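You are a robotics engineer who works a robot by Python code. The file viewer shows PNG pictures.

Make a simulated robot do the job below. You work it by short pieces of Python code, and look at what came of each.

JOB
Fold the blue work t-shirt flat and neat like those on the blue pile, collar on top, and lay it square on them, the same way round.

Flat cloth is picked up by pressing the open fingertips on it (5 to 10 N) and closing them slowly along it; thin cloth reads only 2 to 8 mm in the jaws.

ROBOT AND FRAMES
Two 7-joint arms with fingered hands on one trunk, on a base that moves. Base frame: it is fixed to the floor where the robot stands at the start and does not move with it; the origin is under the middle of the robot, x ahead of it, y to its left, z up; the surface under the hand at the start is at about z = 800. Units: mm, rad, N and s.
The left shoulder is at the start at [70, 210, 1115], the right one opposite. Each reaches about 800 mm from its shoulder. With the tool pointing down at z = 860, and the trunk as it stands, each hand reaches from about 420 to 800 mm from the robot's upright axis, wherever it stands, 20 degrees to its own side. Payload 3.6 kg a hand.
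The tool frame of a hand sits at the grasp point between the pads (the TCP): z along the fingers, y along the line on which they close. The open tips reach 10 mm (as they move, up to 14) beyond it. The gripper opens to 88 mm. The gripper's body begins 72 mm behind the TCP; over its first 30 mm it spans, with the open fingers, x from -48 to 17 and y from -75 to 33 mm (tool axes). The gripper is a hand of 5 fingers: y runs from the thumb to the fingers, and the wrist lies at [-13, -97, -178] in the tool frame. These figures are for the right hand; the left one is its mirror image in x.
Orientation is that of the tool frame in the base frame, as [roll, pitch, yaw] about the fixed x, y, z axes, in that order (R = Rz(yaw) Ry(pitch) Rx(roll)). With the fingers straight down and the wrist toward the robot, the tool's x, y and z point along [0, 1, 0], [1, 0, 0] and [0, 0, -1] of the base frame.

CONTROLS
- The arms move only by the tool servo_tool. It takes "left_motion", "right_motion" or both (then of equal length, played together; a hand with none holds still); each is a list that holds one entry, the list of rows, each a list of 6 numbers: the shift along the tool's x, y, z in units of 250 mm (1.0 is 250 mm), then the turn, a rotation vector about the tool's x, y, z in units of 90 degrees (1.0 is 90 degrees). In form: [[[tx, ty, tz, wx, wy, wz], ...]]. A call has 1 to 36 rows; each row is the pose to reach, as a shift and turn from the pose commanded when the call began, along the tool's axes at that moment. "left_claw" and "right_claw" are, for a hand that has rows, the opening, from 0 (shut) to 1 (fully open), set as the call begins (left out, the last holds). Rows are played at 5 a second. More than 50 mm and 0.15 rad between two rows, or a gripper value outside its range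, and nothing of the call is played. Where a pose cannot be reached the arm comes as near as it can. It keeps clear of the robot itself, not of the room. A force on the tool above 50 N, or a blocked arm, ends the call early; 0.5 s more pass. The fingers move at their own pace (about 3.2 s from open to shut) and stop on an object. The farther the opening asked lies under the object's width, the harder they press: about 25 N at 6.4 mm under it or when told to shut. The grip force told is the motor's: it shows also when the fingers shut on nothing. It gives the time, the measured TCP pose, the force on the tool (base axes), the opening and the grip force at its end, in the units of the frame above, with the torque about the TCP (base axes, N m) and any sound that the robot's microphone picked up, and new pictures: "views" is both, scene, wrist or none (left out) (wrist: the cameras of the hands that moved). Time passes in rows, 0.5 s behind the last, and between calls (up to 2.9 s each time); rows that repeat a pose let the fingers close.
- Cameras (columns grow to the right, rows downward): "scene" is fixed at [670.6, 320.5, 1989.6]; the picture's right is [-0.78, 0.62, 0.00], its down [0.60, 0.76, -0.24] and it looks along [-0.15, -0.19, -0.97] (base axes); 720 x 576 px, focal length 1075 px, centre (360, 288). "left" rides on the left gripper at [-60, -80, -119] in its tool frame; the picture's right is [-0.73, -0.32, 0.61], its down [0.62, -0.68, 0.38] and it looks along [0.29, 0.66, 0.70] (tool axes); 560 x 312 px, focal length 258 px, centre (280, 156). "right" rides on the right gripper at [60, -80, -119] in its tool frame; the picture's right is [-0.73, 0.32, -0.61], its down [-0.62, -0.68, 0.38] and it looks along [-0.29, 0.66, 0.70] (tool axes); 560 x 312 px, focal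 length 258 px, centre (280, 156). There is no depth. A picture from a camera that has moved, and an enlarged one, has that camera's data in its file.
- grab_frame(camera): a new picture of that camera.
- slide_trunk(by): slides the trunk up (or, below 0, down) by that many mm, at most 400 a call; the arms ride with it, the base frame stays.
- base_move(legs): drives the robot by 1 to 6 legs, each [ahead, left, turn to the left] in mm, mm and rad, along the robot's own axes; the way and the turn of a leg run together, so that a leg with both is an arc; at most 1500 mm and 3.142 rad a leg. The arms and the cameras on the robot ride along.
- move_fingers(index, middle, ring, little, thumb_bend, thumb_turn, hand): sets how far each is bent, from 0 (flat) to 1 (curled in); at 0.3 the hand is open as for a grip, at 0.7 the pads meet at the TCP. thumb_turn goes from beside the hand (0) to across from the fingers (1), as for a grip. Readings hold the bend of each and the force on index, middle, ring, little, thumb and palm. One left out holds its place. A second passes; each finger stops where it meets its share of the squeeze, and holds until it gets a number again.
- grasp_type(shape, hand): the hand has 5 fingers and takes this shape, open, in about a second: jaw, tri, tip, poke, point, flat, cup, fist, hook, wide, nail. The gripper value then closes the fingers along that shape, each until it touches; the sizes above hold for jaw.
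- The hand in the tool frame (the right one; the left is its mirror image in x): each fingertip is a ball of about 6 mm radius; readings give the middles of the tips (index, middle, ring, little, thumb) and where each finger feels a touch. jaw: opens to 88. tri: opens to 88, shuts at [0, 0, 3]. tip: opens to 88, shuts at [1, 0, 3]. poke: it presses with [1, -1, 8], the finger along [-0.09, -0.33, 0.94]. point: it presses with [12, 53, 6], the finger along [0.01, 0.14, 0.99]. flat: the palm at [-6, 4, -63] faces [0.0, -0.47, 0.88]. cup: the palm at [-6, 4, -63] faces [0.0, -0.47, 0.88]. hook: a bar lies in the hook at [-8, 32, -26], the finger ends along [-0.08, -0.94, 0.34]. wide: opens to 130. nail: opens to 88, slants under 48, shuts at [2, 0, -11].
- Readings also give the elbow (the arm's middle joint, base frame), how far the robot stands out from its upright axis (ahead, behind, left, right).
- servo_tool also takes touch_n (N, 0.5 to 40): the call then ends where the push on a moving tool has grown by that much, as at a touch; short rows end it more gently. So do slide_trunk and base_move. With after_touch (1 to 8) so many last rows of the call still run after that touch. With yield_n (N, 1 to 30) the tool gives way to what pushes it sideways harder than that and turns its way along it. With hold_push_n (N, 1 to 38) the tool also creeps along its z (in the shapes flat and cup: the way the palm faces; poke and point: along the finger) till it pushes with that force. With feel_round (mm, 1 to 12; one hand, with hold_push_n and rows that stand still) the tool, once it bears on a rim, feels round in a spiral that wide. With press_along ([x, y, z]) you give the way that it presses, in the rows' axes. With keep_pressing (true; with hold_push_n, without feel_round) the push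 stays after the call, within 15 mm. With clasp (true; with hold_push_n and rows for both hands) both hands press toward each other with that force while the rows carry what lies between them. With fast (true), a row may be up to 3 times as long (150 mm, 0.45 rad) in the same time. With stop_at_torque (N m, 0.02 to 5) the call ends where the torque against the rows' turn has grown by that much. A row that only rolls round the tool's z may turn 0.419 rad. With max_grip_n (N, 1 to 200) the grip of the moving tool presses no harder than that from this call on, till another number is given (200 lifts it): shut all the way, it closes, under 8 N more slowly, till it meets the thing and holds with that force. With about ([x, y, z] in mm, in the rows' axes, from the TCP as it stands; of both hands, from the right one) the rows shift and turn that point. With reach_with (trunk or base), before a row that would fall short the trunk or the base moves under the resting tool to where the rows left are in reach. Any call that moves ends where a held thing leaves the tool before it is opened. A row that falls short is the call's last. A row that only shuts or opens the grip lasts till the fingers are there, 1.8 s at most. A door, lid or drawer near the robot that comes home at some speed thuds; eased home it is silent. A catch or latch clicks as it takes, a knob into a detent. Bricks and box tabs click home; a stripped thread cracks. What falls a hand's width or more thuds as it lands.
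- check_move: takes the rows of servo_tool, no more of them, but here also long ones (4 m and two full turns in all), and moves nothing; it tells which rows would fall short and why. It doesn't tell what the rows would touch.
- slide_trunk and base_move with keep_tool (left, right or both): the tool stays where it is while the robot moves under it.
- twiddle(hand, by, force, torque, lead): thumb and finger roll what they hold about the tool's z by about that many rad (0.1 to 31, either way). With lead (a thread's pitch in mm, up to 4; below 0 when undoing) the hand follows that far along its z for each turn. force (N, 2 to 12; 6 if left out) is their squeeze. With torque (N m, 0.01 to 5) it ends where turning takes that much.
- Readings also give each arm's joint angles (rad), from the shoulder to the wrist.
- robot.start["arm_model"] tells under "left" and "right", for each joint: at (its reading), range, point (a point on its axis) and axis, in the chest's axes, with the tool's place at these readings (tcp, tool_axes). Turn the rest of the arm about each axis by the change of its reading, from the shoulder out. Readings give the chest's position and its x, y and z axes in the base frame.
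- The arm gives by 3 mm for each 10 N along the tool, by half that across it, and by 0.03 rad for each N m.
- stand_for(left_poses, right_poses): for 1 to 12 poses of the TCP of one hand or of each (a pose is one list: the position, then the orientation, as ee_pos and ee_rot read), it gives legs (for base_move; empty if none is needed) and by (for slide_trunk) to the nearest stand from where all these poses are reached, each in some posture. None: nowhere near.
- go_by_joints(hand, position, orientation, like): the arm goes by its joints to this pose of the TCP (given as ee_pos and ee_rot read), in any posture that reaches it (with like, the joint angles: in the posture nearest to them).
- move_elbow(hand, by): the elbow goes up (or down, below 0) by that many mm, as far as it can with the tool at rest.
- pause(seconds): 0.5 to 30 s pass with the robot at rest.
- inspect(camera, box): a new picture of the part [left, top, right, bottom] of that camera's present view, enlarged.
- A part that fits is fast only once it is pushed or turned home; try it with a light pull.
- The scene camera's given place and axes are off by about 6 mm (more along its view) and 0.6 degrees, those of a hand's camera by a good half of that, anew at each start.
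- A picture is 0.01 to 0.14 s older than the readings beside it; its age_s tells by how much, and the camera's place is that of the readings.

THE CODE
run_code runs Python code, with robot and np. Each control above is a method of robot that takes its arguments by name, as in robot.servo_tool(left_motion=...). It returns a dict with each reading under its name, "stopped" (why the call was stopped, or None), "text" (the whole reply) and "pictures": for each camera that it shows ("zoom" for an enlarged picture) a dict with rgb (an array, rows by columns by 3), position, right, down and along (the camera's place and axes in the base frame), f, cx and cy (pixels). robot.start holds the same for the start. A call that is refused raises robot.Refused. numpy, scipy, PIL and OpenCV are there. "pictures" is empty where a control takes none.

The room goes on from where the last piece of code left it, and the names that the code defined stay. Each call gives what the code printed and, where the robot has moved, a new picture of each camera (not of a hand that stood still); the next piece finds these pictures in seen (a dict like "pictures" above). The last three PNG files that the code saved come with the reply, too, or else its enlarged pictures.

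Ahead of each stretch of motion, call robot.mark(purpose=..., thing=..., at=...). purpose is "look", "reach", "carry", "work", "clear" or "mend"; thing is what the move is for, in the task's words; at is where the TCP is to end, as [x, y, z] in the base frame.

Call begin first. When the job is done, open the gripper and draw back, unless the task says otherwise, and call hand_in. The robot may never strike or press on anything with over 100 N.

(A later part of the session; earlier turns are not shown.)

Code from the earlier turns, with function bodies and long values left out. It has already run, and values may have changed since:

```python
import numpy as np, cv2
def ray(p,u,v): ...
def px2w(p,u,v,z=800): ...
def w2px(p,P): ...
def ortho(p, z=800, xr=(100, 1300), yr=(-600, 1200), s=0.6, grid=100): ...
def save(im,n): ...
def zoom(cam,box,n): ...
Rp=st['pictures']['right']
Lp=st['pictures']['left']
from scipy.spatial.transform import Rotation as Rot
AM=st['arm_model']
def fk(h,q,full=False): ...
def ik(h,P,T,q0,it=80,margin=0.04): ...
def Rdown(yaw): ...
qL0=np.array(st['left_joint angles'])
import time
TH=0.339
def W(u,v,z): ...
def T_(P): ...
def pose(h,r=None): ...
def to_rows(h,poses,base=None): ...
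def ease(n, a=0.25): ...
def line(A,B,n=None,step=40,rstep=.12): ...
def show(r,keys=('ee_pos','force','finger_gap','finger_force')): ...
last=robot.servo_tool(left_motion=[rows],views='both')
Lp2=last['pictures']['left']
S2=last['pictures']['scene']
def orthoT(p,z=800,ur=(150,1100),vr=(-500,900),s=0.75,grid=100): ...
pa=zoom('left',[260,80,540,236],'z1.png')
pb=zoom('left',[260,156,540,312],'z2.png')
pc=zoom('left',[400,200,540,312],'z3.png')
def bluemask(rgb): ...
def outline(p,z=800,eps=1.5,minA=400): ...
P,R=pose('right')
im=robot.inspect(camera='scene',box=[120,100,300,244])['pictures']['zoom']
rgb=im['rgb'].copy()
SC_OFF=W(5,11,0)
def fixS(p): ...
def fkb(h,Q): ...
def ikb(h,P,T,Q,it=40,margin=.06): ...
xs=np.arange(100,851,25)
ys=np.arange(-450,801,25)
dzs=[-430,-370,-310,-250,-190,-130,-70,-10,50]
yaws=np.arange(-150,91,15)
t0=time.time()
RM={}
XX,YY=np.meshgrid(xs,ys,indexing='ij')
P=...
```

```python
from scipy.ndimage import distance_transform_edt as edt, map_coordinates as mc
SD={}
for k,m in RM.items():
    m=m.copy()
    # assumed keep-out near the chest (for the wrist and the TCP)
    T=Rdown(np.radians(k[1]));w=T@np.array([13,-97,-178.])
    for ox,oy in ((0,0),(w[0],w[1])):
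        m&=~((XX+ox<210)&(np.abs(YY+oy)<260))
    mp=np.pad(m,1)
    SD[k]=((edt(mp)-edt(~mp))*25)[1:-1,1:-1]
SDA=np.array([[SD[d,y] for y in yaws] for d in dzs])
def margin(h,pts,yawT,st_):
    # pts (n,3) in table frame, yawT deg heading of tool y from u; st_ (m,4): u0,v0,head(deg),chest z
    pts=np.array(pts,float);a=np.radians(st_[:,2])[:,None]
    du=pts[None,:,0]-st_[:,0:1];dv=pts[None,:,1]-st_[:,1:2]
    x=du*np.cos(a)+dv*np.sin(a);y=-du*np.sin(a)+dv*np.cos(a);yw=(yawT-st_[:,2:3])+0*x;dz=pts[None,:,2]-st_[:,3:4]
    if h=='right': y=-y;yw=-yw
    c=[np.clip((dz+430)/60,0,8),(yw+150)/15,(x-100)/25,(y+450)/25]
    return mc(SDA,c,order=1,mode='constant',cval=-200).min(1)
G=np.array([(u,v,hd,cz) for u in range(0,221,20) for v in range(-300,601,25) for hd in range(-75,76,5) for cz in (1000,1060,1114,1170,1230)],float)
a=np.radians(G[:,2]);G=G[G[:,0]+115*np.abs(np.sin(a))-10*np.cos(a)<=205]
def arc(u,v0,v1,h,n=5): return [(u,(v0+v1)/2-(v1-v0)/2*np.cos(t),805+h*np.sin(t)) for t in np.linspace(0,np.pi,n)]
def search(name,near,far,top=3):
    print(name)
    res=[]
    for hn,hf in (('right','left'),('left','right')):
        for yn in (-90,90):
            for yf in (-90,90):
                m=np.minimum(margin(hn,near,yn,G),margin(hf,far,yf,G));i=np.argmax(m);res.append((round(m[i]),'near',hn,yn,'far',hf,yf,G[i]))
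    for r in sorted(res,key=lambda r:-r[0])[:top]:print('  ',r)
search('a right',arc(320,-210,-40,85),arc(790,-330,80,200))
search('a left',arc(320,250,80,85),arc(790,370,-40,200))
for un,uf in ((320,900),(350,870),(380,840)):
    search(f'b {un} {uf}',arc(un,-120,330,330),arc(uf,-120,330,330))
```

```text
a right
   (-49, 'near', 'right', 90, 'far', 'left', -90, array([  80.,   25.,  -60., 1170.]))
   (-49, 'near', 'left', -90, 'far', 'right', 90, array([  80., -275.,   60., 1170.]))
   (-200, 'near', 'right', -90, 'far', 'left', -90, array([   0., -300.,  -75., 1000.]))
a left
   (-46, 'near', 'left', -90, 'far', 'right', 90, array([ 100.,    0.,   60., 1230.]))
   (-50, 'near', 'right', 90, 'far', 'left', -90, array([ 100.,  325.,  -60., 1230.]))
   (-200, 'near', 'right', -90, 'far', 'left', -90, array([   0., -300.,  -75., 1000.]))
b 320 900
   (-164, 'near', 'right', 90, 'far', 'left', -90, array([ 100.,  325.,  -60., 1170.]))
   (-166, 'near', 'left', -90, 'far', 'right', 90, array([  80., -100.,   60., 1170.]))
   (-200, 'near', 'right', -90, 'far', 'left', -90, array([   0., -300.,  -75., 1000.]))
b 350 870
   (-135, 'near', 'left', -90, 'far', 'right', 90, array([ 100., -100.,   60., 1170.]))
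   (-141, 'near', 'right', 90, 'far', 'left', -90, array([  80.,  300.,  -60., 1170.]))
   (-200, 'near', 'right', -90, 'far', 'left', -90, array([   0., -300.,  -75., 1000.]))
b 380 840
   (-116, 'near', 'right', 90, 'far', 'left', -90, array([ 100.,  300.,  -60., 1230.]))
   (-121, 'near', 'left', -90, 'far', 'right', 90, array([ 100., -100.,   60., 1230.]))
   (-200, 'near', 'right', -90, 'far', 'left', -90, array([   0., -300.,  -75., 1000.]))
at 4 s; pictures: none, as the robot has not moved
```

```python
def chk(h,poses):
    r=robot.check_move(**{h+'_motion':[to_rows(h,poses)]});return r
for x,y,yw in [(260,0,90),(220,0,90),(180,0,90),(220,-100,90),(150,-200,90),(220,100,90),(150,150,90),(260,0,120),(260,100,150),(330,100,0),(300,150,30),(300,0,45)]:
    r=chk('right',[(np.array([450,y,900.]),Rdown(np.radians(yw*.7))),(np.array([x,y,805.]),Rdown(np.radians(yw)))])
    print((x,y,yw),r['text'][:330].replace('\n',' | '));print()
print(r.keys())
```

```text
(260, 0, 90) every row is in reach | right fingertips at the last pose, as now bent (base frame): [[254.0, 49.0, 803.0], [268.0, 50.0, 802.0], [282.0, 50.0, 805.0], [295.0, 48.0, 821.0], [259.0, -50.0, 804.0]]

(220, 0, 90) right hand would fall short: row 2 (row 2: joint 4 at its end (1 is at the shoulder); short by 10.0 mm and 0.017 rad; the last pose is in reach with the trunk moved by 50.0 mm; with reach_with the robot looks for a place from which the rows are in reach) | right fingertips at the last pose, as now bent (base frame): [[214.0, 49.0,

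(180, 0, 90) right hand would fall short: row 2 (row 2: joint 4 at its end (1 is at the shoulder); short by 81.0 mm and 0.14 rad; the last pose is in reach with the trunk moved by 50.0 mm; with reach_with the robot looks for a place from which the rows are in reach) | right fingertips at the last pose, as now bent (base frame): [[174.0, 49.0, 

(220, -100, 90) right hand would fall short: row 1, 2 (row 1: joint 7 at its end (1 is at the shoulder); short by 5.0 mm and 0.017 rad; the last pose is in reach with the trunk moved by 50.0 mm; with reach_with the robot looks for a place from which the rows are in reach) | right fingertips at the last pose, as now bent (base frame): [[214.0, -51

(150, -200, 90) right hand would fall short: row 1, 2 (row 1: joint 7 at its end (1 is at the shoulder); short by 59.0 mm and 0.209 rad; the last pose is in reach with the trunk moved by 100.0 mm; with reach_with the robot looks for a place from which the rows are in reach) | right fingertips at the last pose, as now bent (base frame): [[144.0, -

(220, 100, 90) every row is in reach | right fingertips at the last pose, as now bent (base frame): [[214.0, 149.0, 803.0], [228.0, 150.0, 802.0], [242.0, 150.0, 805.0], [255.0, 148.0, 821.0], [219.0, 50.0, 804.0]]

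(150, 150, 90) right hand would fall short: row 2 (row 2: the arm would meet the robot's body; short by 72.0 mm and 0.105 rad; the last pose is in reach with the trunk moved by 50.0 mm; with reach_with the robot looks for a place from which the rows are in reach) | right fingertips at the last pose, as now bent (base frame): [[144.0, 199.0, 803.

(260, 0, 120) right hand would fall short: row 1, 2 (row 1: joint 7 at its end (1 is at the shoulder); short by 45.0 mm and 0.279 rad; another posture of the arm reaches the last pose; with reach_with the robot looks for a place from which the rows are in reach) | right fingertips at the last pose, as now bent (base frame): [[230.0, 40.0, 803.0

(260, 100, 150) right hand would fall short: row 1, 2 (row 1: joint 7 at its end (1 is at the shoulder); short by 87.0 mm and 0.628 rad; another posture of the arm reaches the last pose; with reach_with the robot looks for a place from which the rows are in reach) | right fingertips at the last pose, as now bent (base frame): [[214.0, 120.0, 803.

(330, 100, 0) every row is in reach | right fingertips at the last pose, as now bent (base frame): [[378.0, 105.0, 803.0], [379.0, 91.0, 802.0], [379.0, 77.0, 805.0], [377.0, 64.0, 821.0], [279.0, 100.0, 804.0]]

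(300, 150, 30) every row is in reach | right fingertips at the last pose, as now bent (base frame): [[339.0, 179.0, 803.0], [347.0, 167.0, 802.0], [354.0, 155.0, 805.0], [359.0, 143.0, 821.0], [256.0, 125.0, 804.0]]

(300, 0, 45) every row is in reach | right fingertips at the last pose, as now bent (base frame): [[330.0, 38.0, 803.0], [341.0, 29.0, 802.0], [351.0, 19.0, 805.0], [359.0, 8.0, 821.0], [264.0, -36.0, 804.0]]

dict_keys(['stopped', 'text', 'every row is in reach', 'right fingertips at the last pose, as now bent (base frame)', 'pictures'])
at 4 s; pictures: scene
```

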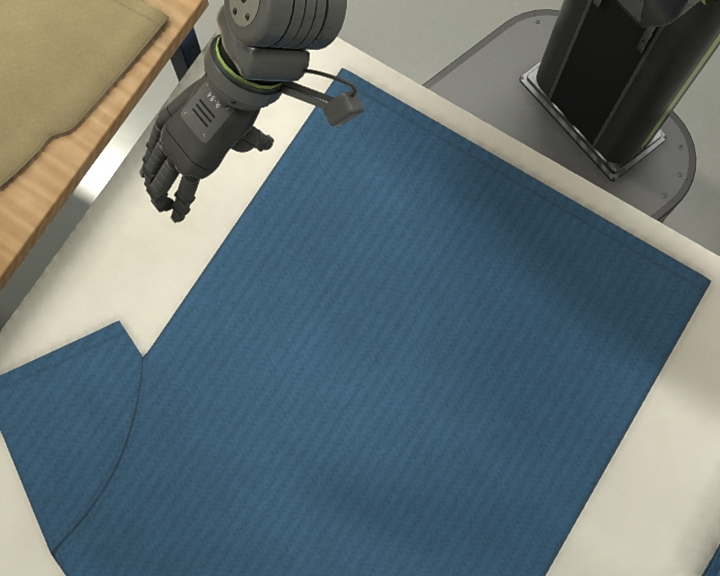

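```python
def Rh(yaw,lean_u=0,lean_v=0):
    # table frame: tool y heading yaw(deg); fingertips lean toward +u / +v by these degrees
    return Rot.from_rotvec([np.radians(lean_v),0,0]).as_matrix()@Rot.from_rotvec([0,-np.radians(lean_u),0]).as_matrix()@Rdown(np.radians(yaw))
def Rp_(yaw,roll=0): # closing line stays level; roll>0 leans the tips toward +u
    R=Rdown(np.radians(yaw));s=1 if R[0,0]>0 else -1
    return R@Rot.from_rotvec([0,s*np.radians(roll),0]).as_matrix()
MIR=np.diag([1,-1,1.]);MX=np.diag([-1,1,1.])
SEEDS=[qL0,np.array([1.2,.6,0.5,1.4,1.5,-.8,1.0])]
def feas(h,P,R,G,margin=.1,ret=False):
    a=np.radians(G[:,2]);Rz=Rot.from_rotvec(np.c_[0*a,0*a,-a]).as_matrix()
    p=np.einsum('nij,nj->ni',Rz,np.array(P,float)-G[:,[0,1,3]]);T=Rz@R
    if h=='right': p=p@MIR;T=MIR@T@MX
    wr=p+T@np.array([13,-97,-178.]);ok=np.zeros(len(G),bool)
    c=(np.linalg.norm(wr-np.array([67,209,0]),axis=1)<585)
    for q in (p,wr): c&=~((q[:,0]<185)&(np.abs(q[:,1])<240))
    for s in SEEDS[:1]:
        idx=np.where(c&~ok)[0]
        if len(idx):
            Q,E,PT=ikb('left',p[idx],T[idx],s,25,margin);ok[idx]=E<5e-3
    return ok
G2=np.array([(round(205-115*abs(np.sin(np.radians(hd)))+10*np.cos(np.radians(hd)))-du,v,hd,cz) for du in (0,40,80) for v in range(-120,421,30) for hd in range(-70,71,10) for cz in (1114,1170,1230)],float)
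print(len(G2))
def anyfeas(h,pts,opts,G):
    out={}
    for o in opts:
        ok=np.ones(len(G),bool)
        for P in pts:
            idx=np.where(ok)[0]
            if len(idx): ok[idx]=feas(h,P,Rp_(*o),G[idx])
        out[o]=ok
    return out
def srch(near,far,G,on=(0,),of=(0,15,25),dy=(0,-20,20),n=12):
    for hn,hf in (('right','left'),('left','right')):
        F=anyfeas(hf,far,[(s*90+d,r) for s in(-1,1) for d in dy for r in of],G)
        idx=np.where(np.any(list(F.values()),0))[0]
        if not len(idx): print('none far',hf);continue
        N=anyfeas(hn,near,[(s*90+d,r) for s in(-1,1) for d in dy for r in on],G[idx])
        cnt=np.minimum(np.sum(list(N.values()),0)*3,np.sum(list(F.values()),0)[idx])
        print('near',hn,'far',hf,(cnt>0).sum())
        for j in np.argsort(-cnt)[:n]:
            if cnt[j]>0: print('  ',G[idx[j]],'N',[o for o in N if N[o][j]],'F',[o for o in F if F[o][idx[j]]])
t0=time.time()
srch([(320,-210,805),(320,-40,810)],[(790,-330,805),(790,80,810),(790,-125,1000)],G2)
print(time.time()-t0)
```

```text
2565
near right far left 3
   [  30.  -60.  -60. 1170.] N [(70, 0)] F [(-90, 25), (-70, 15)]
   [ 100.   90.  -70. 1170.] N [(90, 0), (70, 0)] F [(-110, 25)]
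   [  30.  -60.  -60. 1230.] N [(70, 0)] F [(-70, 25)]
near left far right 0
5.580671072006226
at 4 s; pictures: none, as the robot has not moved
```

```python
G3=np.array([(u,v,hd,cz) for u in (60,80,100,120,140,160) for v in (-100,-60,-20,20,60) for hd in (-10,0,10,20,30) for cz in (1114,1150,1190)],float)
def rep(G,near,far,hn,hf,No,Fo):
    N=anyfeas(hn,near,No,G);F=anyfeas(hf,far,Fo,G)
    c=np.sum(list(N.values()),0)*np.sum(list(F.values()),0)
    for j in np.argsort(-c)[:25]:
        if c[j]>0: print(G[j],[o for o in N if N[o][j]],[o for o in F if F[o][j]])
rep(G3,[(325,-200,805),(325,-70,810),(325,-125,860)],[(806,-317,805),(822,-290,805),(822,-125,970),(822,40,815)],'left','right',[(-90,0),(-75,0),(-105,0)],[(60,0),(60,15),(45,0),(45,15),(30,0),(15,0),(0,0)])
```

```text
at 4 s; pictures: none, as the robot has not moved
```

```python
G3=np.array([(u,v,hd,cz) for u in (100,130,160) for v in (-160,-100,-40,20) for hd in (0,15,30) for cz in (1114,1170)],float)
for j,g in enumerate(G3[:0]): pass
near=[(325,-200,805),(325,-70,810)];far=[(806,-317,805),(822,-290,805),(822,40,815)]
A={('N',i,o):feas('left',P,Rp_(*o),G3,.06) for i,P in enumerate(near) for o in [(-90,0),(-70,0)]}
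B={('F',i,o):feas('right',P,Rp_(*o),G3,.06) for i,P in enumerate(far) for o in [(60,20),(30,0),(0,0)]}
print(list(A),list(B))
for j,g in enumerate(G3): print(g,''.join('#' if A[k][j] else '.' for k in A),''.join('#' if B[k][j] else '.' for k in B))
```

```text
[('N', 0, (-90, 0)), ('N', 0, (-70, 0)), ('N', 1, (-90, 0)), ('N', 1, (-70, 0))] [('F', 0, (60, 20)), ('F', 0, (30, 0)), ('F', 0, (0, 0)), ('F', 1, (60, 20)), ('F', 1, (30, 0)), ('F', 1, (0, 0)), ('F', 2, (60, 20)), ('F', 2, (30, 0)), ('F', 2, (0, 0))]
[ 100. -160.    0. 1114.] #... .........
[ 100. -160.    0. 1170.] ##.. .........
[ 100. -160.   15. 1114.] ###. .........
[ 100. -160.   15. 1170.] #### .........
[ 100. -160.   30. 1114.] ..## ######...
[ 100. -160.   30. 1170.] ..## ######...
[ 100. -100.    0. 1114.] ##.. .........
[ 100. -100.    0. 1170.] ###. .........
[ 100. -100.   15. 1114.] ###. .........
[ 100. -100.   15. 1170.] #### .........
[ 100. -100.   30. 1114.] ..## ######...
[ 100. -100.   30. 1170.] ..## ######...
[ 100.  -40.    0. 1114.] ###. .........
[ 100.  -40.    0. 1170.] #### .........
[ 100.  -40.   15. 1114.] ..## .........
[ 100.  -40.   15. 1170.] ..## ##.......
[ 100.  -40.   30. 1114.] .... ######...
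[ 100.  -40.   30. 1170.] .... ######...
[ 100.   20.    0. 1114.] ..## .........
[ 100.   20.    0. 1170.] #.## .........
[ 100.   20.   15. 1114.] #.## ##.#.....
[ 100.   20.   15. 1170.] #.## ####.....
[ 100.   20.   30. 1114.] .... ######...
[ 100.   20.   30. 1170.] .... ######...
[ 130. -160.    0. 1114.] .... .........
[ 130. -160.    0. 1170.] #... .........
[ 130. -160.   15. 1114.] .... .........
[ 130. -160.   15. 1170.] ..#. .........
[ 130. -160.   30. 1114.] ..## ######...
[ 130. -160.   30. 1170.] ..## ######...
[ 130. -100.    0. 1114.] #... .........
[ 130. -100.    0. 1170.] #... .........
[ 130. -100.   15. 1114.] .... .........
[ 130. -100.   15. 1170.] ..## #........
[ 130. -100.   30. 1114.] .... ######...
[ 130. -100.   30. 1170.] .... ######...
[ 130.  -40.    0. 1114.] #... .........
[ 130.  -40.    0. 1170.] #.#. .........
[ 130.  -40.   15. 1114.] .... ###......
[ 130.  -40.   15. 1170.] .... ##.#.....
[ 130.  -40.   30. 1114.] .... ######...
[ 130.  -40.   30. 1170.] .... ######...
[ 130.   20.    0. 1114.] #.#. .........
[ 130.   20.    0. 1170.] #.#. .........
[ 130.   20.   15. 1114.] .... #####....
[ 130.   20.   15. 1170.] .... ######...
[ 130.   20.   30. 1114.] .... ######...
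[ 130.   20.   30. 1170.] .... ######...
[ 160. -160.    0. 1114.] .... .........
[ 160. -160.    0. 1170.] .... .........
[ 160. -160.   15. 1114.] .... #........
[ 160. -160.   15. 1170.] .... .........
[ 160. -160.   30. 1114.] ..#. ######...
[ 160. -160.   30. 1170.] ..## ######...
[ 160. -100.    0. 1114.] .... .........
[ 160. -100.    0. 1170.] .... .........
[ 160. -100.   15. 1114.] .... ####.....
[ 160. -100.   15. 1170.] .... ##.......
[ 160. -100.   30. 1114.] .... ######...
[ 160. -100.   30. 1170.] .... ######...
[ 160.  -40.    0. 1114.] .... .........
[ 160.  -40.    0. 1170.] .... .........
[ 160.  -40.   15. 1114.] .... ####.#...
[ 160.  -40.   15. 1170.] .... #####....
[ 160.  -40.   30. 1114.] .... ######...
[ 160.  -40.   30. 1170.] .... ######...
[ 160.   20.    0. 1114.] .... .........
[ 160.   20.    0. 1170.] .... .........
[ 160.   20.   15. 1114.] .... ######...
[ 160.   20.   15. 1170.] .... ######...
[ 160.   20.   30. 1114.] .... ########.
[ 160.   20.   30. 1170.] .... ######...
at 4 s; pictures: none, as the robot has not moved
```

```python
P=np.array([[646,157,-309.],[646,400,-309],[690,200,-309]]);T=np.tile(Rdown(0),(3,1,1))
Q,E,PT=ikb('left',P,T,qL0,25,.06);print(Q.round(2),E,PT[:,5].round())
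print(P+T[0]@np.array([13,-97,-178.]))
print(ik('left',P[0],T[0],qL0)[:2])
print(Rp_(0,0),Rp_(30,0))
print(feas('right',(806,-317,805),Rp_(0,0),np.array([[160,-160,0,1114.]]),.06),feas('left',(806,317,805),Rp_(0,0),np.array([[160,160,0,1114.]]),.06))
m=RM[-310,0];print('\n'.join(f'{x:4d} '+''.join('#' if k else '.' for k in m[i]) for i,x in list(enumerate(xs))[::-1]))
```

```text
[[-1.09  2.51  0.59  1.76  0.94 -0.51  1.58]
 [-1.09  2.51  0.14  1.35  2.8  -0.07 -0.31]
 [-1.09  2.51  0.55  1.62  1.06 -0.41  1.42]] [0.31989436 0.1325181  0.35180476] [[ 486.  231.  -81.]
 [ 515.  412. -108.]
 [ 511.  265.  -78.]]
[[ 549.  170. -131.]
 [ 549.  413. -131.]
 [ 593.  213. -131.]]
(array([-1.11192   ,  2.52563   ,  0.60427334,  1.73202921,  0.95082274,
       -0.51028267,  1.5728299 ]), np.float64(0.29558721031489094))
[[ 0.  1.  0.]
 [ 1.  0.  0.]
 [ 0.  0. -1.]] [[-0.5        0.8660254  0.       ]
 [ 0.8660254  0.5        0.       ]
 [ 0.         0.        -1.       ]]
[False] [False]
 850 ...................................................
 825 ...................................................
 800 ...................................................
 775 ...................................................
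 750 ...................................................
 725 ...................................................
 700 ...................................................
 675 ...................................................
 650 ...................................................
 625 ........................................#..........
 600 ......................................####.........
 575 ..............................#############........
 550 .............................###############.......
 525 ............................#################......
 500 ...........................###################.....
 475 ..........................####################.....
 450 ..........................#####################....
 425 ..........................#####################....
 400 .........................#######################...
 375 .............................###################...
 350 ...............................##################..
 325 ................................#################..
 300 .................................###############...
 275 ..................................###############..
 250 ..................................###############..
 225 ...................................##############..
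 200 ...................................##############..
 175 ...................................###############.
 150 ...................................###############.
 125 ...................................###############.
 100 ...................................#...###########.
at 4 s; pictures: none, as the robot has not moved
```

```python
from scipy.spatial import cKDTree
rng=np.random.default_rng(0)
lo=np.array(AM['left']['range'])[:,0]+.1;hi=np.array(AM['left']['range'])[:,1]-.1
lib=[];libk=[]
for _ in range(12):
    Q=rng.uniform(lo,hi,(150000,7));p,t,pts,_a=fkb('left',Q)
    k=(t[:,2,2]<-.6)&(p[:,0]>50)&(pts[:,3,2]>-160)&(pts[:,3,1]>120)
    lib.append(Q[k]);libk.append(np.c_[pts[k,5]/120,t[k,:,1],t[k,:,2]])
lib=np.concatenate(lib);tree=cKDTree(np.concatenate(libk));print(len(lib))
def feas(h,P,R,G,margin=.1,ns=3):
    a=np.radians(G[:,2]);Rz=Rot.from_rotvec(np.c_[0*a,0*a,-a]).as_matrix()
    p=np.einsum('nij,nj->ni',Rz,np.array(P,float)-G[:,[0,1,3]]);T=Rz@R
    if h=='right': p=p@MIR;T=MIR@T@MX
    wr=p+T@np.array([13,-97,-178.]);ok=np.zeros(len(G),bool)
    c=(np.linalg.norm(wr-np.array([67,209,0]),axis=1)<590)
    for q in (p,wr): c&=~((q[:,0]<195)&(np.abs(q[:,1])<240))
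    _,nn=tree.query(np.c_[wr/120,T[:,:,1],T[:,:,2]],ns)
    for s in range(ns):
        idx=np.where(c&~ok)[0]
        if len(idx):
            Q,E,PT=ikb('left',p[idx],T[idx],lib[nn[idx,s]],20,margin);ok[idx]=(E<5e-3)&(PT[:,3,2]+G[idx,3]>900)
    return ok
t0=time.time()
G3=np.array([(u,v,hd,cz) for u in (60,80,100,120,140) for v in (-100,-60,-20,20,60) for hd in (-10,0,10,20,30) for cz in (1114,1150,1190)],float)
rep(G3,[(325,-200,805),(325,-70,810),(325,-125,860)],[(806,-317,805),(822,-290,805),(822,-125,970),(822,40,815)],'left','right',[(-90,0),(-75,0)],[(60,0),(60,15),(45,0),(30,0),(0,0)])
print(time.time()-t0)
```

```text
135011
[  60.  -60.   30. 1150.] [(-90, 0), (-75, 0)] [(60, 15), (45, 0), (30, 0), (0, 0)]
[  60.  -60.   30. 1114.] [(-90, 0), (-75, 0)] [(60, 15), (45, 0), (30, 0), (0, 0)]
[  60.  -20.   20. 1114.] [(-90, 0), (-75, 0)] [(60, 15), (30, 0), (0, 0)]
[  60.  -60.   30. 1190.] [(-90, 0), (-75, 0)] [(60, 15), (30, 0), (0, 0)]
[ 100.   20.   10. 1114.] [(-90, 0)] [(60, 15), (30, 0), (0, 0)]
[ 120.   60.    0. 1114.] [(-90, 0)] [(0, 0)]
[ 120.   60.    0. 1150.] [(-90, 0)] [(0, 0)]
[ 100.   20.   10. 1150.] [(-90, 0)] [(0, 0)]
0.7315018177032471
at 4 s; pictures: none, as the robot has not moved
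```

```python
t0=time.time()
G2=np.array([(round(205-115*abs(np.sin(np.radians(hd)))+10*np.cos(np.radians(hd)))-du,v,hd,cz) for du in (0,30,60,90,120,150) for v in range(-240,481,30) for hd in range(-70,71,10) for cz in (1114,1170)],float)
print('a');srch([(320,-200,805),(320,-60,810)],[(810,-320,805),(820,40,810),(820,-125,980)],G2,of=(0,15),dy=(0,-30,30),n=8)
print(time.time()-t0)
print('b static');srch([(330,-110,805),(330,-110,1100)],[(880,-110,805),(880,-110,1100)],G2,of=(0,15),dy=(0,-30,30),n=8)
print(time.time()-t0)
```

```text
a
near right far left 34
   [  40.    0.  -70. 1114.] N [(60, 0)] F [(-90, 15), (-60, 0), (-60, 15)]
   [  80.   30.  -60. 1114.] N [(90, 0), (60, 0), (120, 0)] F [(-90, 15), (-60, 0), (-60, 15)]
   [  40.  -30.  -70. 1170.] N [(60, 0)] F [(-90, 15), (-60, 0), (-60, 15)]
   [  70.   60.  -70. 1114.] N [(90, 0), (60, 0)] F [(-90, 15), (-60, 0), (-60, 15)]
   [ 100.   90.  -70. 1114.] N [(90, 0), (60, 0), (120, 0)] F [(-90, 15), (-60, 0), (-60, 15)]
   [ 123.   30.  -50. 1114.] N [(90, 0), (60, 0), (120, 0)] F [(-90, 15), (-60, 0), (-60, 15)]
   [ 110.   60.  -60. 1114.] N [(90, 0), (60, 0), (120, 0)] F [(-90, 15), (-60, 0), (-60, 15)]
   [  49. -150.  -40. 1114.] N [(90, 0)] F [(-60, 0), (-60, 15)]
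near left far right 16
   [  40. -240.   70. 1114.] N [(-60, 0)] F [(90, 15), (60, 0), (60, 15)]
   [  85.    0.   20. 1114.] N [(-90, 0)] F [(-60, 15), (60, 15)]
   [  40. -240.   70. 1170.] N [(-60, 0)] F [(60, 0), (60, 15)]
   [   3. -150.   50. 1114.] N [(-60, 0)] F [(60, 15)]
   [ 105.   30.   10. 1114.] N [(-90, 0)] F [(60, 15)]
   [  49.  -90.   40. 1170.] N [(-90, 0)] F [(60, 15)]
   [  36.  -60.   30. 1114.] N [(-90, 0)] F [(60, 15)]
   [  85.    0.   20. 1170.] N [(-90, 0)] F [(60, 15)]
11.055657625198364
b static
near right far left 165
   [ 110.    0.  -60. 1170.] N [(90, 0), (60, 0), (120, 0)] F [(-90, 15), (-60, 0), (-60, 15), (60, 0), (60, 15)]
   [ 100.   30.  -70. 1170.] N [(90, 0), (60, 0)] F [(-90, 15), (-60, 0), (-60, 15), (60, 0), (60, 15)]
   [  93.   30.  -50. 1114.] N [(90, 0), (60, 0)] F [(-90, 15), (-60, 0), (-60, 15), (60, 15)]
   [  70.   60.  -70. 1114.] N [(90, 0), (60, 0)] F [(-90, 15), (-60, 0), (-60, 15), (60, 15)]
   [ 123.    0.  -50. 1114.] N [(90, 0), (60, 0), (120, 0)] F [(-90, 15), (-60, 0), (-60, 15), (60, 15)]
   [ 110.    0.  -60. 1114.] N [(90, 0), (60, 0)] F [(-90, 15), (-60, 0), (-60, 15), (60, 15)]
   [ 139.    0.  -40. 1114.] N [(90, 0), (60, 0), (120, 0)] F [(-90, 15), (-60, 0), (-60, 15), (60, 15)]
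   [  80.   60.  -60. 1114.] N [(90, 0), (60, 0)] F [(-90, 15), (-60, 0), (-60, 15), (60, 15)]
near left far right 101
   [ 110. -210.   60. 1170.] N [(-90, 0), (-120, 0), (-60, 0)] F [(-90, 15), (-60, 0), (-60, 15), (90, 15), (60, 0), (60, 15)]
   [ 100. -240.   70. 1170.] N [(-90, 0), (-60, 0)] F [(-90, 15), (-60, 0), (-60, 15), (90, 15), (60, 0), (60, 15)]
   [ 110. -240.   60. 1170.] N [(-90, 0), (-120, 0), (-60, 0)] F [(-60, 0), (-60, 15), (90, 15), (60, 0), (60, 15)]
   [ 100. -240.   70. 1114.] N [(-90, 0), (-60, 0)] F [(-60, 0), (-60, 15), (90, 15), (60, 0), (60, 15)]
   [ 110. -210.   60. 1114.] N [(-90, 0), (-60, 0)] F [(-60, 0), (-60, 15), (90, 15), (60, 0), (60, 15)]
   [ 123. -210.   50. 1170.] N [(-90, 0), (-120, 0), (-60, 0)] F [(-60, 0), (-60, 15), (90, 15), (60, 0), (60, 15)]
   [  80. -210.   60. 1170.] N [(-90, 0), (-120, 0), (-60, 0)] F [(-60, 15), (90, 15), (60, 0), (60, 15)]
   [ 109. -180.   40. 1114.] N [(-90, 0), (-120, 0), (-60, 0)] F [(-60, 15), (90, 15), (60, 0), (60, 15)]
17.853700399398804
at 4 s; pictures: none, as the robot has not moved
```

```python
RT=Rot.from_rotvec([0,0,TH]).as_matrix()
def PW(p,R): return (RT@np.array(p,float),RT@R)   # table frame -> base frame
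def virt(p,R,g):
    x,y,hd=last['robot x, y, heading'];cz=last['chest position'][2]
    Rz=Rot.from_rotvec([0,0,hd-np.radians(g[2])]).as_matrix()
    return (Rz@(np.array(p,float)-np.array([g[0],g[1],g[3]]))+np.array([x,y,cz]),Rz@R)
def vcheck(g,L,Rr):
    kw={}
    if L: kw['left_motion']=[to_rows('left',[virt(p,R,g) for p,R in L])]
    if Rr: kw['right_motion']=[to_rows('right',[virt(p,R,g) for p,R in Rr])]
    t=robot.check_move(**kw)['text'];print(g,'\n   ',' | '.join(l for l in t.split('\n') if 'fingertips' not in l))
for g in [(85,0,20,1114),(70,-30,25,1114),(60,-50,30,1114),(60,-50,30,1150),(85,0,20,1150)]:
    N=[((325,0,1000),Rp_(-45)),((325,-200,900),Rp_(-90)),((325,-200,805),Rp_(-90)),((325,-175,805),Rp_(-90)),((325,-125,850),Rp_(-90)),((325,-60,812),Rp_(-90)),((325,-60,900),Rp_(-90))]
    F=[((720,-280,1000),Rp_(30)),((806,-317,900),Rp_(45)),((806,-317,805),Rp_(45)),((822,-295,805),Rp_(45)),((822,-125,960),Rp_(45,10)),((822,40,815),Rp_(45,15)),((800,40,900),Rp_(45,15))]
    vcheck(g,N,F)
for g in [(110,45,-55,1114),(110,20,-50,1114)]:
    N=[((350,-200,1000),Rp_(30)),((325,-200,900),Rp_(70)),((325,-200,805),Rp_(70)),((325,-175,805),Rp_(70)),((325,-125,850),Rp_(70)),((325,-60,812),Rp_(70)),((325,-60,900),Rp_(70))]
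    F=[((750,-100,1000),Rp_(-40)),((806,-317,900),Rp_(-60)),((806,-317,805),Rp_(-60)),((822,-295,805),Rp_(-60)),((822,-125,960),Rp_(-60,10)),((822,40,815),Rp_(-60,0)),((800,40,900),Rp_(-60,0))]
    vcheck(g,F,N)
for z in (300,330):print([px2w(fixS(S2),u,v,z).round()[:2] for u,v in [(425,85),(500,25),(560,10),(695,160),(665,215)]])
```

```text
(85, 0, 20, 1114) 
    left hand would fall short: row 1, 2, 3, 4, 5, 6, 7 (row 1: joint 2, 4 at its end (1 is at the shoulder); short by 526.0 mm and 2.042 rad; another posture of the arm reaches the last pose; with reach_with the robot looks for a place from which the rows are in reach) | right hand would fall short: row 1, 2, 3, 4, 5, 6 (row 1: joint 7 at its end (1 is at the shoulder); short by 47.0 mm and 0.035 rad; another posture of the arm reaches the last pose; with reach_with the robot looks for a place from which the rows are in reach)
(70, -30, 25, 1114) 
    left hand would fall short: row 1, 2, 3, 4, 5, 6, 7 (row 1: joint 2, 4 at its end (1 is at the shoulder); short by 522.0 mm and 2.094 rad; another posture of the arm reaches the last pose; with reach_with the robot looks for a place from which the rows are in reach) | right hand would fall short: row 1, 2, 3, 4, 5, 6 (row 1: joint 7 at its end (1 is at the shoulder); short by 34.0 mm and 0.0 rad; another posture of the arm reaches the last pose; with reach_with the robot looks for a place from which the rows are in reach)
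(60, -50, 30, 1114) 
    left hand would fall short: row 1, 2, 3, 4, 5, 6, 7 (row 1: joint 2, 4 at its end (1 is at the shoulder); short by 531.0 mm and 2.182 rad; another posture of the arm reaches the last pose; with reach_with the robot looks for a place from which the rows are in reach) | right hand would fall short: row 1, 2, 3, 4, 5, 6, 7 (row 1: joint 7 at its end (1 is at the shoulder); short by 30.0 mm and 0.0 rad; another posture of the arm reaches the last pose; with reach_with the robot looks for a place from which the rows are in reach)
(60, -50, 30, 1150) 
    left hand would fall short: row 1, 2, 3, 4, 5, 6, 7 (row 1: joint 2, 4 at its end (1 is at the shoulder); short by 543.0 mm and 2.199 rad; another posture of the arm reaches the last pose; with reach_with the robot looks for a place from which the rows are in reach) | right hand would fall short: row 1, 2, 3, 4, 5, 6 (row 1: joint 7 at its end (1 is at the shoulder); short by 30.0 mm and 0.0 rad; another posture of the arm reaches the last pose; with reach_with the robot looks for a place from which the rows are in reach)
(85, 0, 20, 1150) 
    left hand would fall short: row 1, 2, 3, 4, 5, 6, 7 (row 1: joint 2, 4 at its end (1 is at the shoulder); short by 540.0 mm and 2.059 rad; another posture of the arm reaches the last pose; with reach_with the robot looks for a place from which the rows are in reach) | right hand would fall short: row 1, 2, 3, 4, 5, 6 (row 1: joint 7 at its end (1 is at the shoulder); short by 45.0 mm and 0.035 rad; another posture of the arm reaches the last pose; with reach_with the robot looks for a place from which the rows are in reach)
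(110, 45, -55, 1114) 
    left hand would fall short: row 2, 3, 4, 5 (row 2: joint 1, 2 at its end (1 is at the shoulder); short by 10.0 mm and 0.017 rad; another posture of the arm reaches the last pose; with reach_with the robot looks for a place from which the rows are in reach) | right hand would fall short: row 2, 3, 4, 5, 6, 7 (row 2: joint 7 at its end (1 is at the shoulder); short by 91.0 mm and 0.628 rad; another posture of the arm reaches the last pose; with reach_with the robot looks for a place from which the rows are in reach)
(110, 20, -50, 1114) 
    left hand would fall short: row 2, 3, 4, 5 (row 2: joint 1, 2 at its end (1 is at the shoulder); short by 22.0 mm and 0.035 rad; another posture of the arm reaches the last pose; with reach_with the robot looks for a place from which the rows are in reach) | right hand would fall short: row 2, 3, 4, 5, 6, 7 (row 2: joint 7 at its end (1 is at the shoulder); short by 75.0 mm and 0.506 rad; another posture of the arm reaches the last pose; with reach_with the robot looks for a place from which the rows are in reach)
[array([ 104., -204.]), array([ -68., -211.]), array([-167., -168.]), array([-163.,  180.]), array([-59., 220.])]
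[array([ 114., -195.]), array([ -54., -201.]), array([-152., -159.]), array([-148.,  183.]), array([-46., 222.])]
at 4 s; pictures: scene
```

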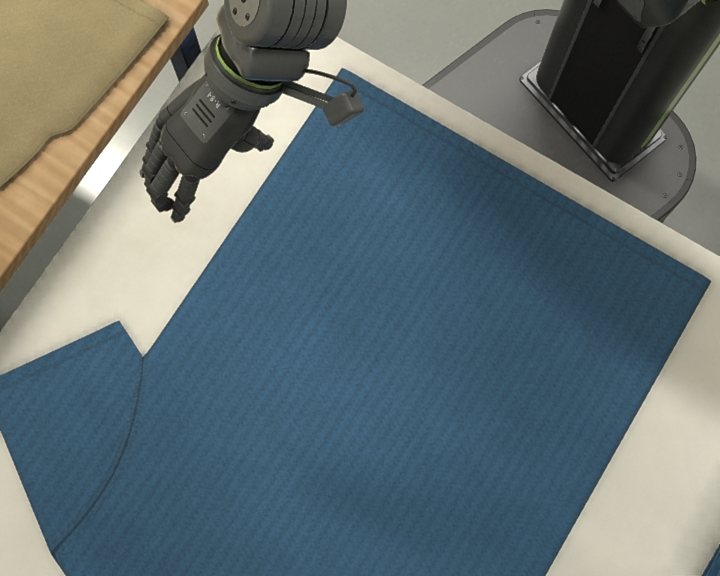

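```python
import itertools
q=np.array([.9,.5,.3,1.2,.7,-.6,.8]);p,t=fk('left',q)
best=sorted((np.linalg.norm(fk('right',q*np.array(s))[0]-MIR@p)+100*np.linalg.norm(fk('right',q*np.array(s))[1]-MIR@t@MX),s) for s in itertools.product((1,-1),repeat=7))[:2];print(best)
SG=np.array(best[0][1])
LO=np.array(AM['left']['range'])[:,0];HI=np.array(AM['left']['range'])[:,1]
def torobot(h,p,R,g):
    Rz=Rot.from_rotvec([0,0,-np.radians(g[2])]).as_matrix();P=Rz@(np.array(p,float)-np.array([g[0],g[1],g[3]]));T=Rz@R
    return (MIR@P,MIR@T@MX) if h=='right' else (P,T)
def dense(W_,step=50,rs=.2):
    out=[W_[0]]
    for (p0,R0),(p1,R1) in zip(W_,W_[1:]):
        p0=np.array(p0,float);p1=np.array(p1,float);rv=Rot.from_matrix(R0.T@R1).as_rotvec()
        n=max(1,int(np.ceil(max(np.linalg.norm(p1-p0)/step,np.linalg.norm(rv)/rs))))
        out+=[(p0+(p1-p0)*k/n,R0@Rot.from_rotvec(rv*k/n).as_matrix()) for k in range(1,n+1)]
    return out
def postures(h,W_,g,ns=40,top=4,verbose=True,seeds=None):
    D=[torobot(h,p,R,g) for p,R in dense(W_)]
    p,T=D[0];wr=p+T@np.array([13,-97,-178.])
    Q=lib[tree.query(np.r_[wr/120,T[:,1],T[:,2]],ns)[1]] if seeds is None else np.array(seeds,float)*(SG if h=='right' else 1)
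    ns=len(Q);err=np.zeros(ns);mg=np.full(ns,9.);tr=[];el=[]
    for p,T in D:
        Q,E,PT=ikb('left',np.tile(p,(ns,1)),np.tile(T,(ns,1,1)),Q,25,.05)
        err=np.maximum(err,E);mg=np.minimum(mg,np.minimum(Q-LO,HI-Q).min(1));tr.append(Q.copy());el.append(PT[:,3].copy())
    tr=np.array(tr);el=np.array(el);trav=np.abs(np.diff(tr,axis=0)).sum((0,2))
    sc=np.where(err<5e-3,np.minimum(mg,.35)-.01*trav,-1-err);o=np.argsort(-sc)[:top]
    s=SG if h=='right' else 1
    if verbose:
        for i in o: print(h,'err %.3f mg %.2f trav %.1f'%(err[i],mg[i],trav[i]),(tr[0,i]*s).round(2),'->',(tr[-1,i]*s).round(2),'elb',el[0,i].round(),'minz',round(el[:,i,2].min()+g[3]))
    return tr[:,o[0]]*s,err[o[0]],mg[o[0]]
N=[((325,-200,900),Rp_(-90)),((325,-200,805),Rp_(-90)),((325,-175,805),Rp_(-90)),((325,-125,850),Rp_(-90)),((325,-60,812),Rp_(-90)),((325,-60,900),Rp_(-90))]
F=[((806,-317,900),Rp_(45)),((806,-317,805),Rp_(45)),((822,-295,805),Rp_(45)),((822,-125,960),Rp_(45,10)),((822,40,815),Rp_(45,15)),((800,40,900),Rp_(45,15))]
for g in [(85,0,20,1114),(70,-30,25,1114),(60,-50,30,1114),(60,-70,35,1114)]:
    print(g);postures('left',N,g,top=2);postures('right',F,g,top=2)
N1=[((325,-200,900),Rp_(80)),((325,-200,805),Rp_(80)),((325,-175,805),Rp_(80)),((325,-125,850),Rp_(80)),((325,-60,812),Rp_(80)),((325,-60,900),Rp_(80))]
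F1=[((806,-317,900),Rp_(-60)),((806,-317,805),Rp_(-60)),((822,-295,805),Rp_(-60)),((822,-125,960),Rp_(-60,10)),((822,40,815),Rp_(-60,0)),((800,40,900),Rp_(-60,0))]
for g in [(110,45,-55,1114),(110,0,-50,1114),(100,-40,-45,1114)]:
    print(g);postures('right',N1,g,top=2);postures('left',F1,g,top=2)
print(last['left_joint angles'],last['right_joint angles'])
```

```text
[(np.float64(3.962124414778108), (1, 1, 1, 1, 1, 1, 1)), (np.float64(252.0706370164439), (1, 1, 1, 1, 1, 1, -1))]
(85, 0, 20, 1114)
left err 0.003 mg 0.05 trav 3.2 [ 1.31 -0.35 -1.57  1.81  1.2  -1.08  0.25] -> [ 1.4   0.11 -1.59  2.21  1.29 -1.01  0.21] elb [336.  76. -72.] minz 997
left err 0.003 mg 0.05 trav 3.2 [ 1.31 -0.35 -1.57  1.81  1.2  -1.08  0.25] -> [ 1.4   0.11 -1.59  2.21  1.29 -1.01  0.21] elb [336.  76. -72.] minz 997
right err 0.001 mg 0.37 trav 7.8 [ 1.48  1.14 -1.57  0.81  2.1  -1.05 -0.92] -> [ 1.7   0.6  -1.94  1.26  1.3  -0.76  0.34] elb [221. 475. -13.] minz 1055
right err 0.001 mg 0.31 trav 7.3 [ 1.34  1.13 -1.3   0.81  1.94 -1.11 -0.89] -> [ 1.52  0.63 -1.62  1.26  1.14 -0.91  0.27] elb [221. 475. -27.] minz 1045
(70, -30, 25, 1114)
left err 0.000 mg 0.07 trav 3.1 [ 1.34 -0.33 -1.58  1.81  1.29 -1.04  0.14] -> [ 1.43  0.14 -1.6   2.16  1.42 -0.96  0.02] elb [341.  82. -63.] minz 1005
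left err 0.001 mg 0.05 trav 3.2 [ 1.53 -0.34 -1.67  1.81  1.4  -0.86  0.19] -> [ 1.61  0.12 -1.73  2.16  1.49 -0.77  0.05] elb [347.  79. -13.] minz 1046
right err 0.001 mg 0.40 trav 7.6 [ 1.48  1.23 -1.58  0.87  2.09 -1.01 -0.86] -> [ 1.7   0.63 -1.94  1.22  1.3  -0.77  0.35] elb [197. 488. -11.] minz 1059
right err 0.001 mg 0.34 trav 7.2 [ 1.29  1.22 -1.26  0.87  1.93 -1.08 -0.83] -> [ 1.49  0.66 -1.57  1.22  1.12 -0.93  0.27] elb [196. 487. -27.] minz 1047
(60, -50, 30, 1114)
left err 0.000 mg 0.06 trav 3.1 [ 1.36 -0.34 -1.59  1.78  1.38 -1.01  0.03] -> [ 1.44  0.12 -1.6   2.09  1.52 -0.95 -0.14] elb [341.  78. -57.] minz 1011
left err 0.000 mg 0.06 trav 3.0 [ 1.4  -0.34 -1.61  1.78  1.4  -0.98  0.04] -> [ 1.48  0.11 -1.63  2.09  1.55 -0.91 -0.14] elb [342.  78. -47.] minz 1020
right err 0.000 mg 0.35 trav 7.1 [ 1.18  1.32 -1.14  0.93  1.91 -1.06 -0.79] -> [ 1.42  0.74 -1.44  1.22  1.05 -0.99  0.26] elb [167. 499. -27.] minz 1045
right err 0.001 mg 0.41 trav 8.0 [ 1.6   1.33 -1.77  0.93  2.15 -0.96 -0.85] -> [ 1.81  0.67 -2.16  1.22  1.4  -0.68  0.4 ] elb [169. 500.  -2.] minz 1072
(60, -70, 35, 1114)
left err 0.003 mg 0.05 trav 3.1 [ 1.32 -0.35 -1.57  1.79  1.4  -1.06 -0.07] -> [ 1.39  0.09 -1.56  2.06  1.57 -1.02 -0.27] elb [337.  76. -69.] minz 1000
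left err 0.003 mg 0.05 trav 3.1 [ 1.32 -0.35 -1.57  1.79  1.4  -1.06 -0.07] -> [ 1.39  0.09 -1.56  2.06  1.57 -1.02 -0.27] elb [337.  76. -69.] minz 1000
right err 0.001 mg 0.36 trav 7.2 [ 1.06  1.46 -1.11  1.04  1.97 -0.99 -0.75] -> [ 1.36  0.83 -1.36  1.28  0.99 -1.03  0.29] elb [125. 511. -16.] minz 1040
right err 0.001 mg 0.46 trav 7.7 [ 1.42  1.47 -1.54  1.04  2.05 -0.96 -0.77] -> [ 1.63  0.83 -1.81  1.28  1.18 -0.86  0.4 ] elb [126. 511.  -7.] minz 1076
(110, 45, -55, 1114)
right err 0.000 mg 0.35 trav 3.3 [ 1.56  0.43 -1.68  1.95  2.06 -1.06 -1.  ] -> [ 1.6   0.13 -1.72  2.11  1.82 -0.84 -0.51] elb [358. 312.  -4.] minz 1060
right err 0.001 mg 0.38 trav 3.4 [ 1.6   0.43 -1.72  1.95  2.09 -1.03 -1.03] -> [ 1.65  0.12 -1.75  2.11  1.86 -0.79 -0.53] elb [358. 311.   6.] minz 1069
left err 0.001 mg 0.47 trav 7.8 [ 1.6   0.75 -1.8   0.92  1.66 -0.78  0.09] -> [ 1.77  1.82 -1.84  1.67  1.69 -0.88 -0.3 ] elb [311. 398.   2.] minz 1066
left err 0.001 mg 0.33 trav 7.9 [ 1.66  0.74 -1.92  0.92  1.76 -0.74  0.08] -> [ 1.94  1.84 -1.96  1.67  1.65 -0.93 -0.29] elb [312. 396.  12.] minz 1073
(110, 0, -50, 1114)
right err 0.000 mg 0.34 trav 3.4 [ 1.45  0.47 -1.58  2.1   1.88 -1.06 -0.75] -> [ 1.44  0.09 -1.61  2.17  1.57 -0.97 -0.23] elb [352. 322. -32.] minz 1023
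right err 0.000 mg 0.34 trav 3.4 [ 1.46  0.47 -1.59  2.1   1.88 -1.06 -0.75] -> [ 1.45  0.09 -1.62  2.17  1.58 -0.96 -0.23] elb [352. 322. -30.] minz 1026
left err 0.001 mg 0.41 trav 7.3 [ 1.45  0.76 -1.48  1.01  1.44 -0.89  0.09] -> [ 1.36  1.76 -1.52  1.63  1.86 -0.81 -0.43] elb [308. 400. -24.] minz 1047
left err 0.001 mg 0.33 trav 7.8 [ 1.68  0.74 -1.95  1.01  1.76 -0.72  0.08] -> [ 1.95  1.78 -1.98  1.63  1.73 -0.93 -0.4 ] elb [312. 396.  18.] minz 1079
(100, -40, -45, 1114)
right err 0.000 mg 0.33 trav 3.4 [ 1.38  0.46 -1.52  2.18  1.73 -1.07 -0.54] -> [ 1.32  0.03 -1.55  2.17  1.42 -1.07 -0.07] elb [351. 318. -52.] minz 994
right err 0.000 mg 0.33 trav 3.5 [ 1.47  0.46 -1.6   2.18  1.78 -0.99 -0.56] -> [ 1.42  0.03 -1.61  2.17  1.46 -0.97 -0.05] elb [354. 318. -29.] minz 1019
left err 0.001 mg 0.40 trav 7.1 [ 1.42  0.71 -1.4   0.98  1.44 -0.92 -0.  ] -> [ 1.26  1.67 -1.41  1.52  1.94 -0.84 -0.56] elb [316. 388. -32.] minz 1039
left err 0.001 mg 0.41 trav 7.2 [ 1.45  0.72 -1.46  0.98  1.48 -0.9   0.  ] -> [ 1.33  1.67 -1.48  1.52  1.93 -0.85 -0.56] elb [316. 389. -26.] minz 1044
[0.878, 2.539, -0.702, 2.136, 1.637, -1.396, 1.304] [2.241, 0.236, -1.944, 1.489, -1.513, 1.206, -1.906]
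at 4 s; pictures: none, as the robot has not moved
```

```python
q1=zoom('left',[340,80,436,134],'z1.png');q2=zoom('left',[440,90,536,144],'z2.png');q3=zoom('left',[440,120,560,187],'z3.png')
q4=robot.inspect(camera='left',box=[300,262,390,312])['pictures']['zoom']
PILEV=[Lp2,pa,pb,pc,q1,q2,q3,q4]
for p in (q1,q2,q4):
    for o in outline(p,800,2.5): print([b for a,b in o])
```

```text
[(614.0, 731.0), (540.0, 689.0), (587.0, 512.0), (641.0, 533.0), (638.0, 562.0), (639.0, 595.0), (645.0, 626.0), (648.0, 636.0), (654.0, 647.0), (653.0, 651.0), (638.0, 667.0), (631.0, 683.0), (625.0, 722.0), (622.0, 727.0)]
[(641.0, 528.0), (571.0, 500.0), (597.0, 411.0), (602.0, 412.0), (606.0, 413.0), (615.0, 417.0), (617.0, 420.0), (624.0, 424.0), (627.0, 429.0), (631.0, 447.0), (640.0, 472.0), (655.0, 487.0), (656.0, 490.0), (647.0, 507.0)]
[(292.0, 598.0), (284.0, 585.0), (285.0, 559.0), (281.0, 547.0), (275.0, 542.0), (269.0, 538.0), (261.0, 536.0), (257.0, 531.0), (257.0, 514.0), (300.0, 459.0), (363.0, 489.0)]
at 4 s; pictures: z1.png, z2.png, z3.png
```

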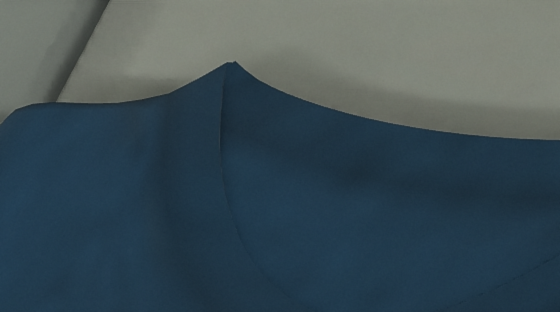

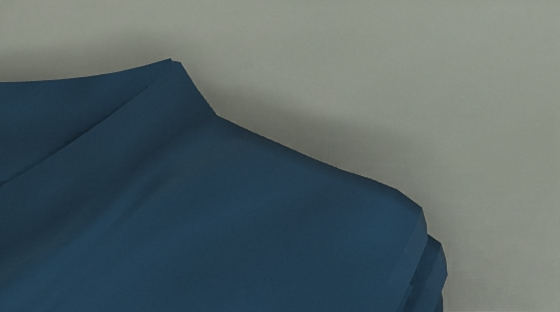

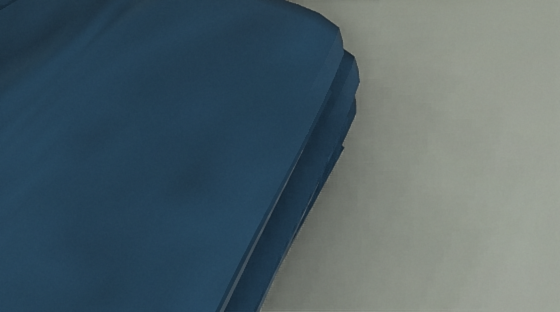

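```python
robot.mark(purpose="reach",thing="blue work t-shirt, right side",at=list(map(float,W(792,-311,900))))
last=robot.base_move(legs=[[98,14,0]]);show(last);print(last['robot x, y, heading'],last['chest position'])
Lp3=robot.grab_frame(camera='left')['pictures']['left']
q5=zoom('left',[250,90,450,202],'z1.png')
for z in (800,820,830,840,850):
    print(z,T_(px2w(q2,172,60,z)).round(1),T_(px2w(q1,232,62,z)).round(1))
save(orthoT(Lp3),'o_left.png')
```

```text
t 5.9 stopped: None
left uvz [ 484.6  435.5 1131. ] ydir [ 0.49  0.87 -0.  ] zdir [-0.  0. -1.] F [0.1, 0.4, -0.3] gap 87.6 gf 0.1
right uvz [ 635.3 -204.  1105.3] ydir [ 0.94 -0.33 -0.  ] zdir [-0. -0. -1.] F [-0.2, -0.2, -0.4] gap 87.6 gf 0.2
[100.9, 15.2, 0.003] [100.2, 14.7, 1114.5]
800 [655.9 488.9 800. ] [654.1 649.5 800. ]
820 [644.5 483.1 820. ] [642.8 636.5 820. ]
830 [638.8 480.1 830. ] [637.1 630.  830. ]
840 [633.1 477.2 840. ] [631.5 623.5 840. ]
850 [627.4 474.3 850. ] [625.8 617.  850. ]
at 6 s; pictures: scene, right, left, z1.png, o_left.png
```

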